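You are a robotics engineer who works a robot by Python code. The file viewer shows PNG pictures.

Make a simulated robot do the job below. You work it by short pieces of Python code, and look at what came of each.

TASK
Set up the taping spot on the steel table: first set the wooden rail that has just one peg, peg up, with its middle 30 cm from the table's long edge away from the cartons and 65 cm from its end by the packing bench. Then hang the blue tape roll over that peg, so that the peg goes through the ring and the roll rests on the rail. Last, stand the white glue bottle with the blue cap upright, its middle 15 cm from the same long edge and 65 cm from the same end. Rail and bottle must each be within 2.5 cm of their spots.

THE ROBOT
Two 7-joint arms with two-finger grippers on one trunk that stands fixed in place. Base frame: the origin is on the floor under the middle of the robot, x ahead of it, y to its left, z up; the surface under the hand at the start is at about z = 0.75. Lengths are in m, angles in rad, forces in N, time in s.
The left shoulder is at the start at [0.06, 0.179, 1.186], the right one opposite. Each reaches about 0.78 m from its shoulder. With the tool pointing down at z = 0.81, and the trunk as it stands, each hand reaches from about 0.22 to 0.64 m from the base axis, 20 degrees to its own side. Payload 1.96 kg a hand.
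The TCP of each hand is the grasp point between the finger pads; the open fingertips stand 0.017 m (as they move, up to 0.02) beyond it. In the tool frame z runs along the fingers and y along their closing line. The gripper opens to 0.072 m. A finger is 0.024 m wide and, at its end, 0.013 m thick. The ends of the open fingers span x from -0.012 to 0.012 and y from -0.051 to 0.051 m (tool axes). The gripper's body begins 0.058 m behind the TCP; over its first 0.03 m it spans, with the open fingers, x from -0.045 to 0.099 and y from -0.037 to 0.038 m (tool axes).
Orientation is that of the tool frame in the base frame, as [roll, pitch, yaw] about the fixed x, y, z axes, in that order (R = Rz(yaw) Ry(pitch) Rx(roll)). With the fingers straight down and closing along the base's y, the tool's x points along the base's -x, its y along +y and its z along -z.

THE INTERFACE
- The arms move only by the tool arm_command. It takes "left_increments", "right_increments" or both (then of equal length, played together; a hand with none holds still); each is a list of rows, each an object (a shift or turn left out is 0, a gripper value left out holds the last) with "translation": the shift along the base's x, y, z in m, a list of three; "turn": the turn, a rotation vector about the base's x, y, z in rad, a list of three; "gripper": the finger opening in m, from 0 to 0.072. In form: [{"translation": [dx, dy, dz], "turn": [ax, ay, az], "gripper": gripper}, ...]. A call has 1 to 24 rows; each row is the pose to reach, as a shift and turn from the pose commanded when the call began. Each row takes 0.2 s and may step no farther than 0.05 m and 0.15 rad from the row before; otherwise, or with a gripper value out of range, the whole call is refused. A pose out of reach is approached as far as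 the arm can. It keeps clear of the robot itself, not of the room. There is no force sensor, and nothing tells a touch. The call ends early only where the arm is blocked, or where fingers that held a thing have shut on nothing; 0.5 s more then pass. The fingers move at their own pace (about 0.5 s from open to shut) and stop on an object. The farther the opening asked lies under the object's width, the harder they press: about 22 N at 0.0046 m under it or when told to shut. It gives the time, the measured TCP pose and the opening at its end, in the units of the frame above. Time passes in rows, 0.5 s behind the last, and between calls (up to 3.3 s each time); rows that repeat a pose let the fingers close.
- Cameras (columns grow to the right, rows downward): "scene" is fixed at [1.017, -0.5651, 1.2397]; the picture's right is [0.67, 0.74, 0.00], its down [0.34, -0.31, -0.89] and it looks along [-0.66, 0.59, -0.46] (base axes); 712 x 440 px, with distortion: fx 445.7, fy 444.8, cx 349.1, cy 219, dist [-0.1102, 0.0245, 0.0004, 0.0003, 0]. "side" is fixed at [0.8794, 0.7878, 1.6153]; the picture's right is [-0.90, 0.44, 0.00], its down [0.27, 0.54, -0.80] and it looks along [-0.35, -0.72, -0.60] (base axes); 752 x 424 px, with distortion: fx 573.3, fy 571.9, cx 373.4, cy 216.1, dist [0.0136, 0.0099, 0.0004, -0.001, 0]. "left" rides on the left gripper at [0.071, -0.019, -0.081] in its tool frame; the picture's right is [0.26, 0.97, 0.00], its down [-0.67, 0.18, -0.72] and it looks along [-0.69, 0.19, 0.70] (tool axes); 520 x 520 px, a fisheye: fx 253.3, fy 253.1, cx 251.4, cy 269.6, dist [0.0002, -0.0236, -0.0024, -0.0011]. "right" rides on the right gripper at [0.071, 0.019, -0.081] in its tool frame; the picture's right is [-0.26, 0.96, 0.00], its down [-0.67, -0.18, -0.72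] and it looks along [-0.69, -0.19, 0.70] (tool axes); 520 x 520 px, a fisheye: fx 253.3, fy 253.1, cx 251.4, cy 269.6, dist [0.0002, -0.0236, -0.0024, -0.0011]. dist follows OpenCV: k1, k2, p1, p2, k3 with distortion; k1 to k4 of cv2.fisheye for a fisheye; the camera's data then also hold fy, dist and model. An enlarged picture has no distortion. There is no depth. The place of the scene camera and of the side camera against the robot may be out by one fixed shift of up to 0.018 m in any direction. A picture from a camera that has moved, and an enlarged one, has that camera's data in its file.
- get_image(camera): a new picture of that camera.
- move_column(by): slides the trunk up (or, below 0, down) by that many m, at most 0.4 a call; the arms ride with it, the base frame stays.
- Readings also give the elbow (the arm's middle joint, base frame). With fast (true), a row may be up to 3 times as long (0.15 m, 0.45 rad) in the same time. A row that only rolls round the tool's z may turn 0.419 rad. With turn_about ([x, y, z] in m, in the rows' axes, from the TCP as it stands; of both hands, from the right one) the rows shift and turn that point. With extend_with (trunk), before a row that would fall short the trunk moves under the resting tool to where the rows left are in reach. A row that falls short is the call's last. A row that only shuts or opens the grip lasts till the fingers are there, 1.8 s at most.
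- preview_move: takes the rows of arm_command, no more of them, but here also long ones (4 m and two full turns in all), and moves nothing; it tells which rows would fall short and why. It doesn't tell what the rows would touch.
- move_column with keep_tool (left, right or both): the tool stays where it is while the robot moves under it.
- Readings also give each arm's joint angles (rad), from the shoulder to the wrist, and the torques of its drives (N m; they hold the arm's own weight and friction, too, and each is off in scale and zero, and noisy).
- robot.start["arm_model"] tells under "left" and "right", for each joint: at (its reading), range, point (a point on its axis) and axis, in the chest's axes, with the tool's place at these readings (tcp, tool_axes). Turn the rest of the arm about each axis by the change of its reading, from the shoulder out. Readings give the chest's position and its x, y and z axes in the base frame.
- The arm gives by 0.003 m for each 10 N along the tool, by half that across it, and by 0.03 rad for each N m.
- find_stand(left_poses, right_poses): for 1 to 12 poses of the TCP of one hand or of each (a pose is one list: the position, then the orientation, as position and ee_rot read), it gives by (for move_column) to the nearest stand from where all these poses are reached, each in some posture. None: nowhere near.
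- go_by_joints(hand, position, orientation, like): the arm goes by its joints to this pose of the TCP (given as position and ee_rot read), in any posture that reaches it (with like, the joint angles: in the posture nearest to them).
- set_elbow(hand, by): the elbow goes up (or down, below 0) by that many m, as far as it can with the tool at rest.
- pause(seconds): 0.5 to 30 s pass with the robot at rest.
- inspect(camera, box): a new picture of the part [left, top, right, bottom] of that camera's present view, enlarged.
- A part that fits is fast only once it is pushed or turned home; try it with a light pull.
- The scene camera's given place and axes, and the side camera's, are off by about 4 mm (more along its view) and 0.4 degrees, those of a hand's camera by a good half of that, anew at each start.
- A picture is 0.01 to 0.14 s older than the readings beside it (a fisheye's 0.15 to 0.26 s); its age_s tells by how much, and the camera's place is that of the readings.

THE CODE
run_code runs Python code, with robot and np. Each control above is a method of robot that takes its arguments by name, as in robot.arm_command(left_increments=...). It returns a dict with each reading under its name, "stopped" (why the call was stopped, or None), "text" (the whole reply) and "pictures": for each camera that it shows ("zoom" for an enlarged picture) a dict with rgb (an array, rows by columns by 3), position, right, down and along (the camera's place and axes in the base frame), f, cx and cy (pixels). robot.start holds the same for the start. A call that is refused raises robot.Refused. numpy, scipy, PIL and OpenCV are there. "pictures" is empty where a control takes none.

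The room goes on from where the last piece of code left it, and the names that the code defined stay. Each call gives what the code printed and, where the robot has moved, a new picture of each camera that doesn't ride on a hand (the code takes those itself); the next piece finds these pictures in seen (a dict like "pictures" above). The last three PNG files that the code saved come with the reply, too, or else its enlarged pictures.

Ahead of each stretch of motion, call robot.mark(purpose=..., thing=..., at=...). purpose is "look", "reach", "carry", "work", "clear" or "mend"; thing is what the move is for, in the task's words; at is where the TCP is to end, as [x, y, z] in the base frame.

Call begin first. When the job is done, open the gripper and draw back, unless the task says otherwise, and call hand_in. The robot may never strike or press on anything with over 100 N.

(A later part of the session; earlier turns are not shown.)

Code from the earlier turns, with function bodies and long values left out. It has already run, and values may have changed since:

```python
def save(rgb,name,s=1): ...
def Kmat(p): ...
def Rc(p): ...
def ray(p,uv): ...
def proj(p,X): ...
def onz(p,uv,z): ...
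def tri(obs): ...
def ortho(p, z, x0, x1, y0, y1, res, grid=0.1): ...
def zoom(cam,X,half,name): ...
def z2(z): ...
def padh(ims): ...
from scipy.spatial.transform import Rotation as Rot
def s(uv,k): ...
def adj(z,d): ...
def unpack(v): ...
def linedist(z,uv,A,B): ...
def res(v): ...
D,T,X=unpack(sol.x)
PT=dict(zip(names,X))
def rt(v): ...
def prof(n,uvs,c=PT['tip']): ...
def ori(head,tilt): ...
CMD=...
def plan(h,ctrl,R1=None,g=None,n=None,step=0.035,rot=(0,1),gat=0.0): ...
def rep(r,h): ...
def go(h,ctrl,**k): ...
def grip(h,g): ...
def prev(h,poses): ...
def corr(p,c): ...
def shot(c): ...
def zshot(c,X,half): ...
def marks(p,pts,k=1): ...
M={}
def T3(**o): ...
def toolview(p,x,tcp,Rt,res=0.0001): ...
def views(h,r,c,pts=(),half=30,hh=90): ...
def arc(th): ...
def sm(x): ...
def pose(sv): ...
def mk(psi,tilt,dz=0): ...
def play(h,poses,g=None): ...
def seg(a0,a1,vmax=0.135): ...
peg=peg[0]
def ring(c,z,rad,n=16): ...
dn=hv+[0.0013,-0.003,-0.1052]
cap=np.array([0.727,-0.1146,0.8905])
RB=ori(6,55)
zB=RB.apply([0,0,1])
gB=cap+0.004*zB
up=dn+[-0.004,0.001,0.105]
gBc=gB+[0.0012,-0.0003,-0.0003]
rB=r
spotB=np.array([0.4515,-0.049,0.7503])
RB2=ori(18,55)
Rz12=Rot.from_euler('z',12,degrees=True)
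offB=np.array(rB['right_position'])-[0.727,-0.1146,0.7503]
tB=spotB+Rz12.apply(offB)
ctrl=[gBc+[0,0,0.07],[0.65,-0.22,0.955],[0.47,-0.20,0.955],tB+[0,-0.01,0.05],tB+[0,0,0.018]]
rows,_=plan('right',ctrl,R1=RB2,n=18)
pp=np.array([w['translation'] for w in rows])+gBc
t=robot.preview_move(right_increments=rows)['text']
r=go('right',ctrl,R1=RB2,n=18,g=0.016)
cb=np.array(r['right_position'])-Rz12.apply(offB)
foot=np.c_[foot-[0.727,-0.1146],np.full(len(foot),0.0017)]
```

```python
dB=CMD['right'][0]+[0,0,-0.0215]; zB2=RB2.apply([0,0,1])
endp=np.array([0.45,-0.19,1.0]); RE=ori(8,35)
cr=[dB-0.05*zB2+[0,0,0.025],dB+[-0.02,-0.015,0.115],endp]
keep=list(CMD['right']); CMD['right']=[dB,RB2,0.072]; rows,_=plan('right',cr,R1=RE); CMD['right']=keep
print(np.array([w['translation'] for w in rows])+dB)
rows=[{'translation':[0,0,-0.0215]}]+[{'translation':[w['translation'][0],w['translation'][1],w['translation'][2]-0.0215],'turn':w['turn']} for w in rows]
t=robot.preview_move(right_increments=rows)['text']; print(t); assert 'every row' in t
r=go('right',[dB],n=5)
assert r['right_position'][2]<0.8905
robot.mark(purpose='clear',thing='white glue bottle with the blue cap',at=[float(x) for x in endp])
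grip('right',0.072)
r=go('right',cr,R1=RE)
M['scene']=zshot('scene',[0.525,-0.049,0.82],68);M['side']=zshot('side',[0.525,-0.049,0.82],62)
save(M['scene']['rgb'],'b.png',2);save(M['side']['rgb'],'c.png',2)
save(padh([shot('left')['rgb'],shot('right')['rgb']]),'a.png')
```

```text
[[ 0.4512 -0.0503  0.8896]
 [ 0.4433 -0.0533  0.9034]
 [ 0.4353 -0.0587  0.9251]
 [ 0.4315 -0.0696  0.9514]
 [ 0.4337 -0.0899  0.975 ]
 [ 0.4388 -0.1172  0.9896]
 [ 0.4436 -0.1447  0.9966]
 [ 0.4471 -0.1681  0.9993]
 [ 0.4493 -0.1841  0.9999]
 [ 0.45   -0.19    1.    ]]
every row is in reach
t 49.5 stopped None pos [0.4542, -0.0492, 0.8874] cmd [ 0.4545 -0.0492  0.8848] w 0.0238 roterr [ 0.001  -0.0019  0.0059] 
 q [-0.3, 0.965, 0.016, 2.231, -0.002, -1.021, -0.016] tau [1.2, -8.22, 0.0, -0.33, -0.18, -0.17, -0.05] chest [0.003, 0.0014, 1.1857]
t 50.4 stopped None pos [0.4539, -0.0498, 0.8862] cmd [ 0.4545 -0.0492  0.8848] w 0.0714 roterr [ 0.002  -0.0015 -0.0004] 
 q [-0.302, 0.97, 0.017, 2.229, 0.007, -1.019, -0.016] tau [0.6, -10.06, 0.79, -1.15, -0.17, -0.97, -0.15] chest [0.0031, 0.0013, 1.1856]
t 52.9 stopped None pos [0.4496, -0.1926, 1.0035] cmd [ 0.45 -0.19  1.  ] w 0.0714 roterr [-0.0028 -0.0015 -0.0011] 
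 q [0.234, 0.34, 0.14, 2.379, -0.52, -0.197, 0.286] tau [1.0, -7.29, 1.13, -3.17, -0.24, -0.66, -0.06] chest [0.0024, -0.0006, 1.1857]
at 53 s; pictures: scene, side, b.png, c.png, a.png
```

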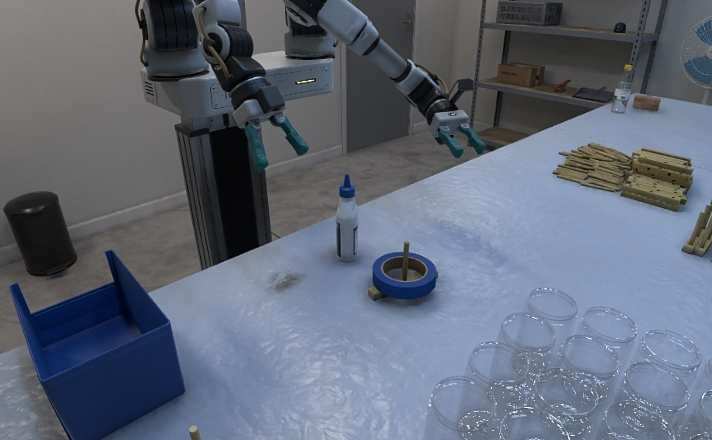

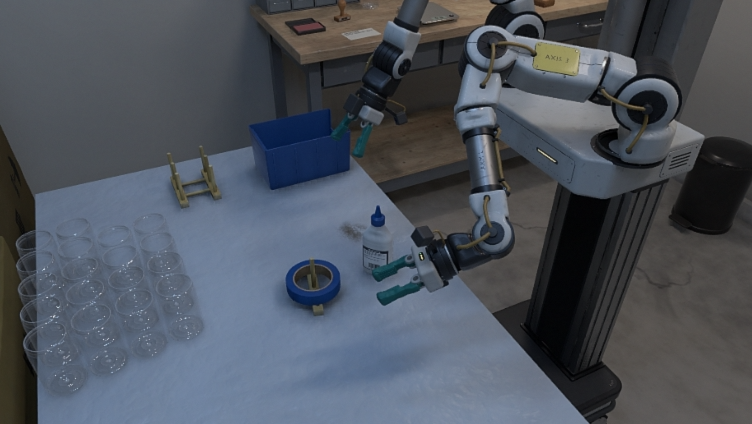

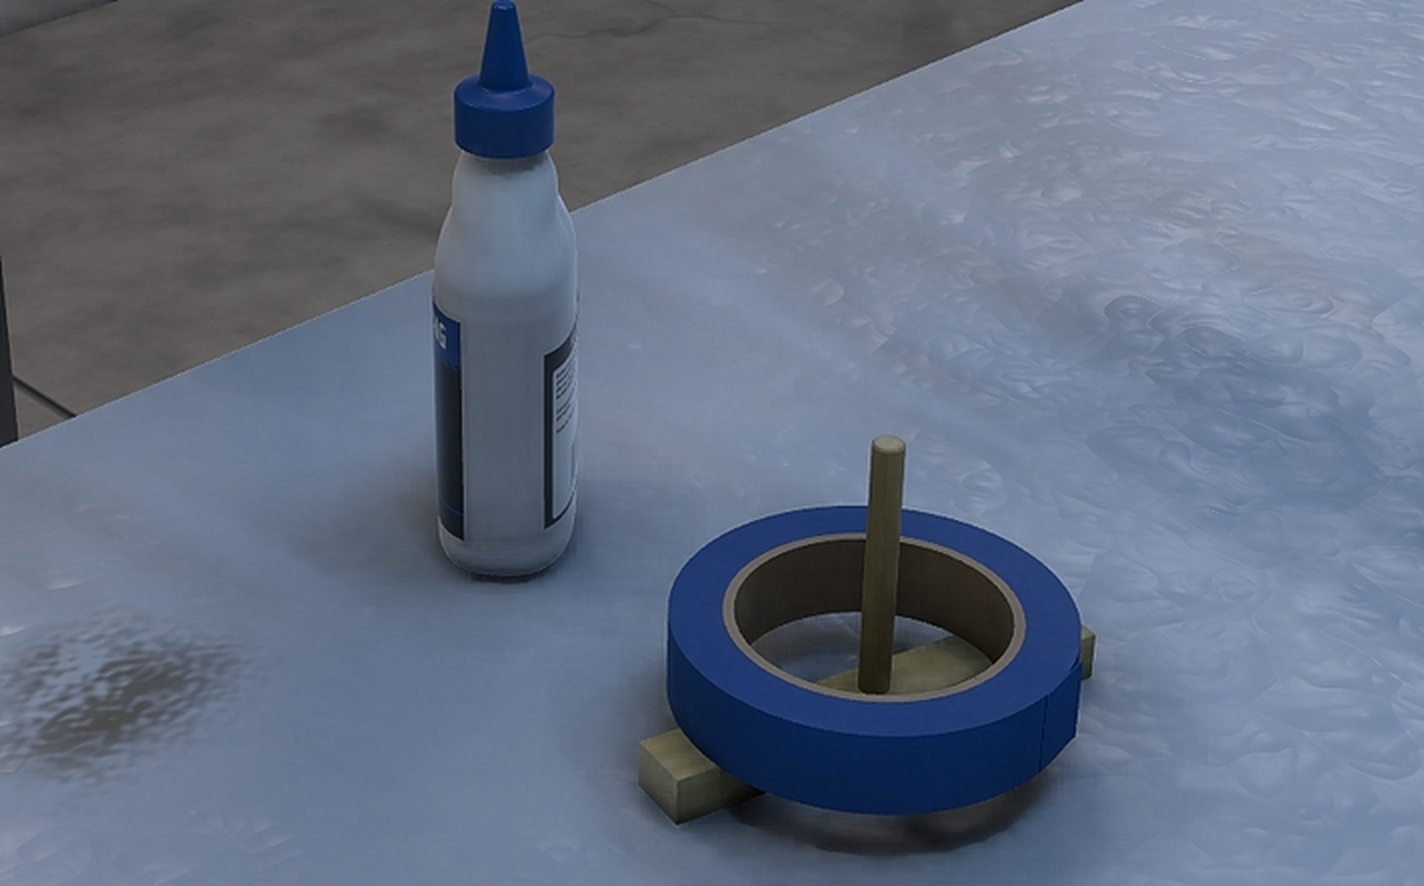

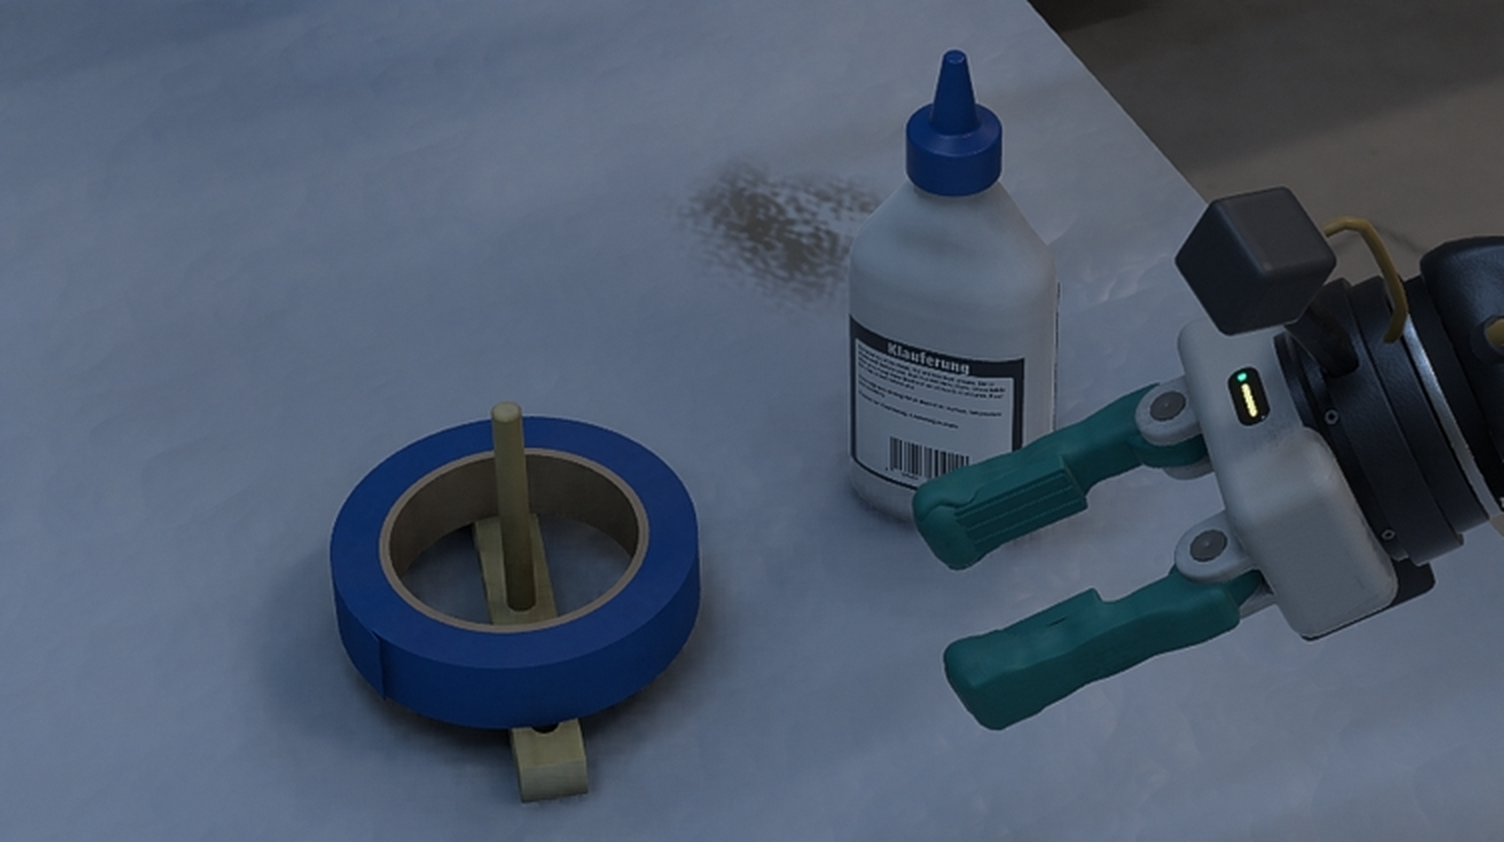

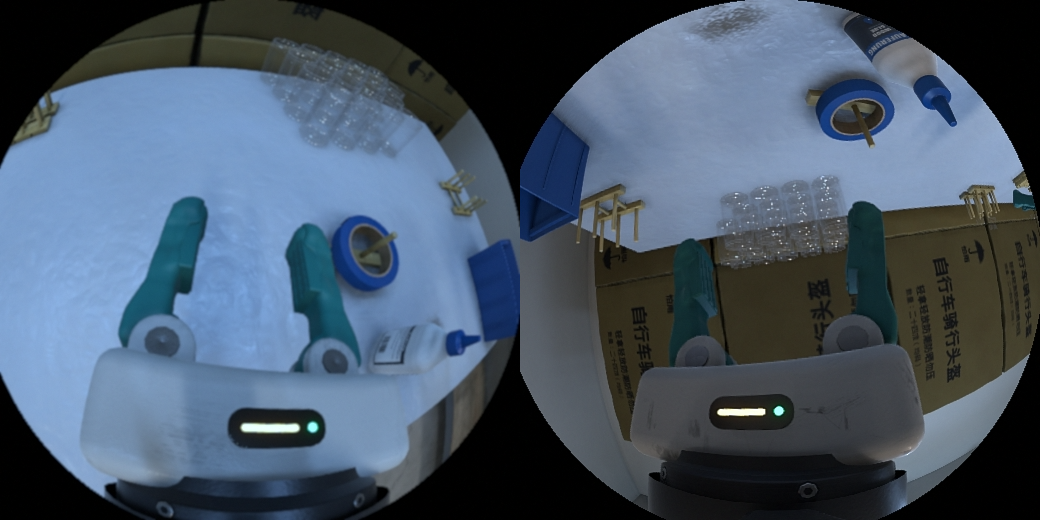

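```python
zt,xe,ax,ye,ay=T
for n,(X_,e) in {'rail':T3(scene=(888,443),side=(506,410)),'bottle':T3(scene=(503,4),side=(955,57))}.items():
    print(n,X_,e,'from long edge %.4f, from end %.4f'%(X_[0]-(xe+ax*X_[1]),X_[1]-(ye+ay*(X_[0]-0.5))))
ps=shot('side')
save(marks(ps,[PT[k] for k in('n1','n3','f2','f3','k1','k2','k3','k4')]+[[x,ye,zt] for x in(0.6,0.8,1.0,1.1)]+[[xe,y,zt] for y in(-0.4,-0.2,0,0.2,0.4)],2),'a.png')
```

```text
rail [ 0.6016 -0.0477  0.8434] [0.0, 0.0] from long edge 0.2993, from end 0.6507
bottle [ 0.4526 -0.0491  0.9251] [0.0002, 0.0002] from long edge 0.1503, from end 0.6495
at 53 s; pictures: a.png
```

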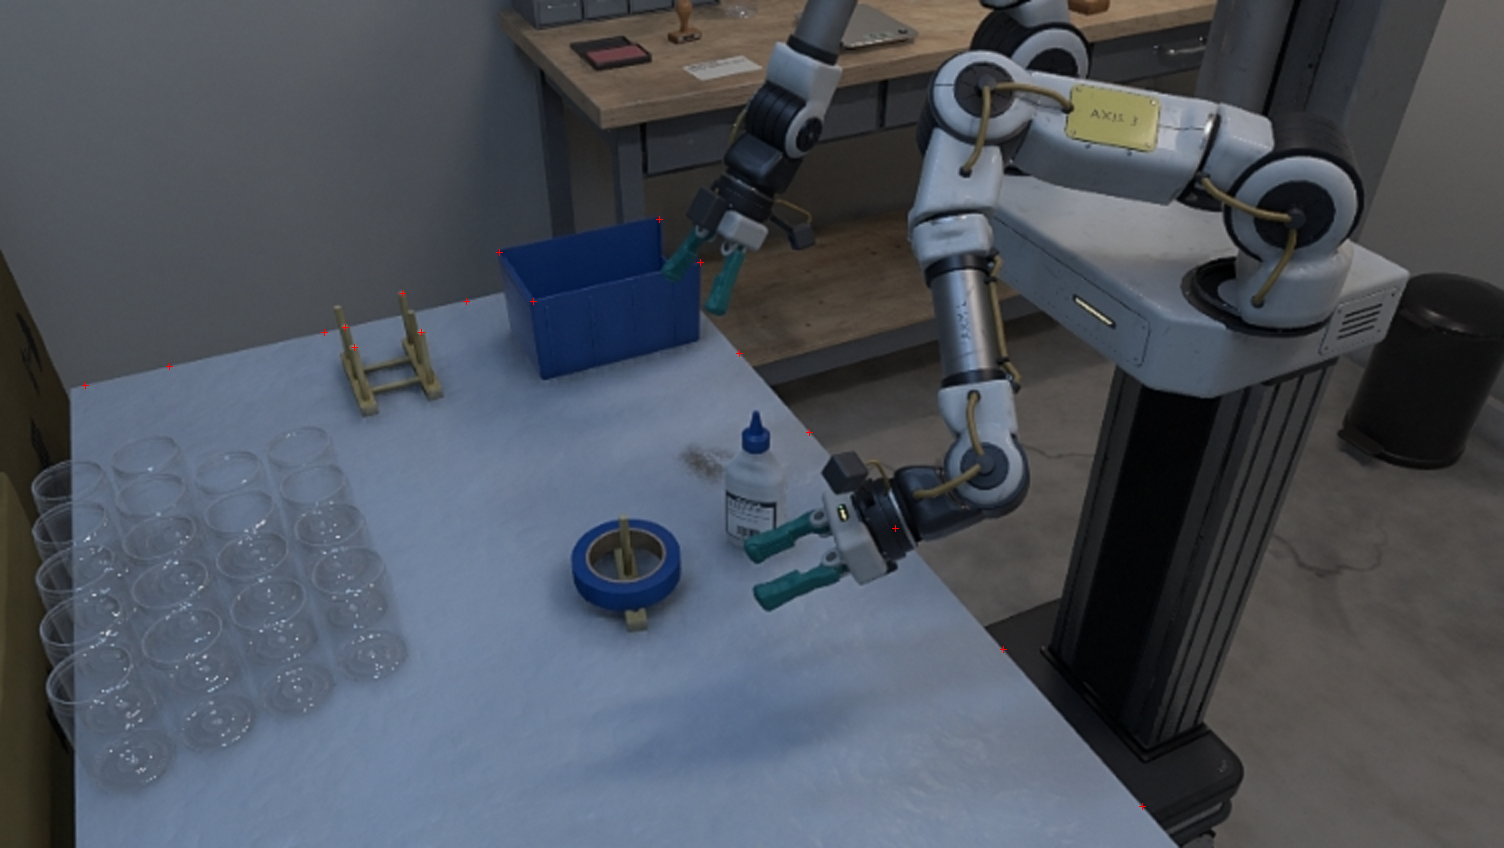

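Request:
hand_in()

```text
Handed in.
```

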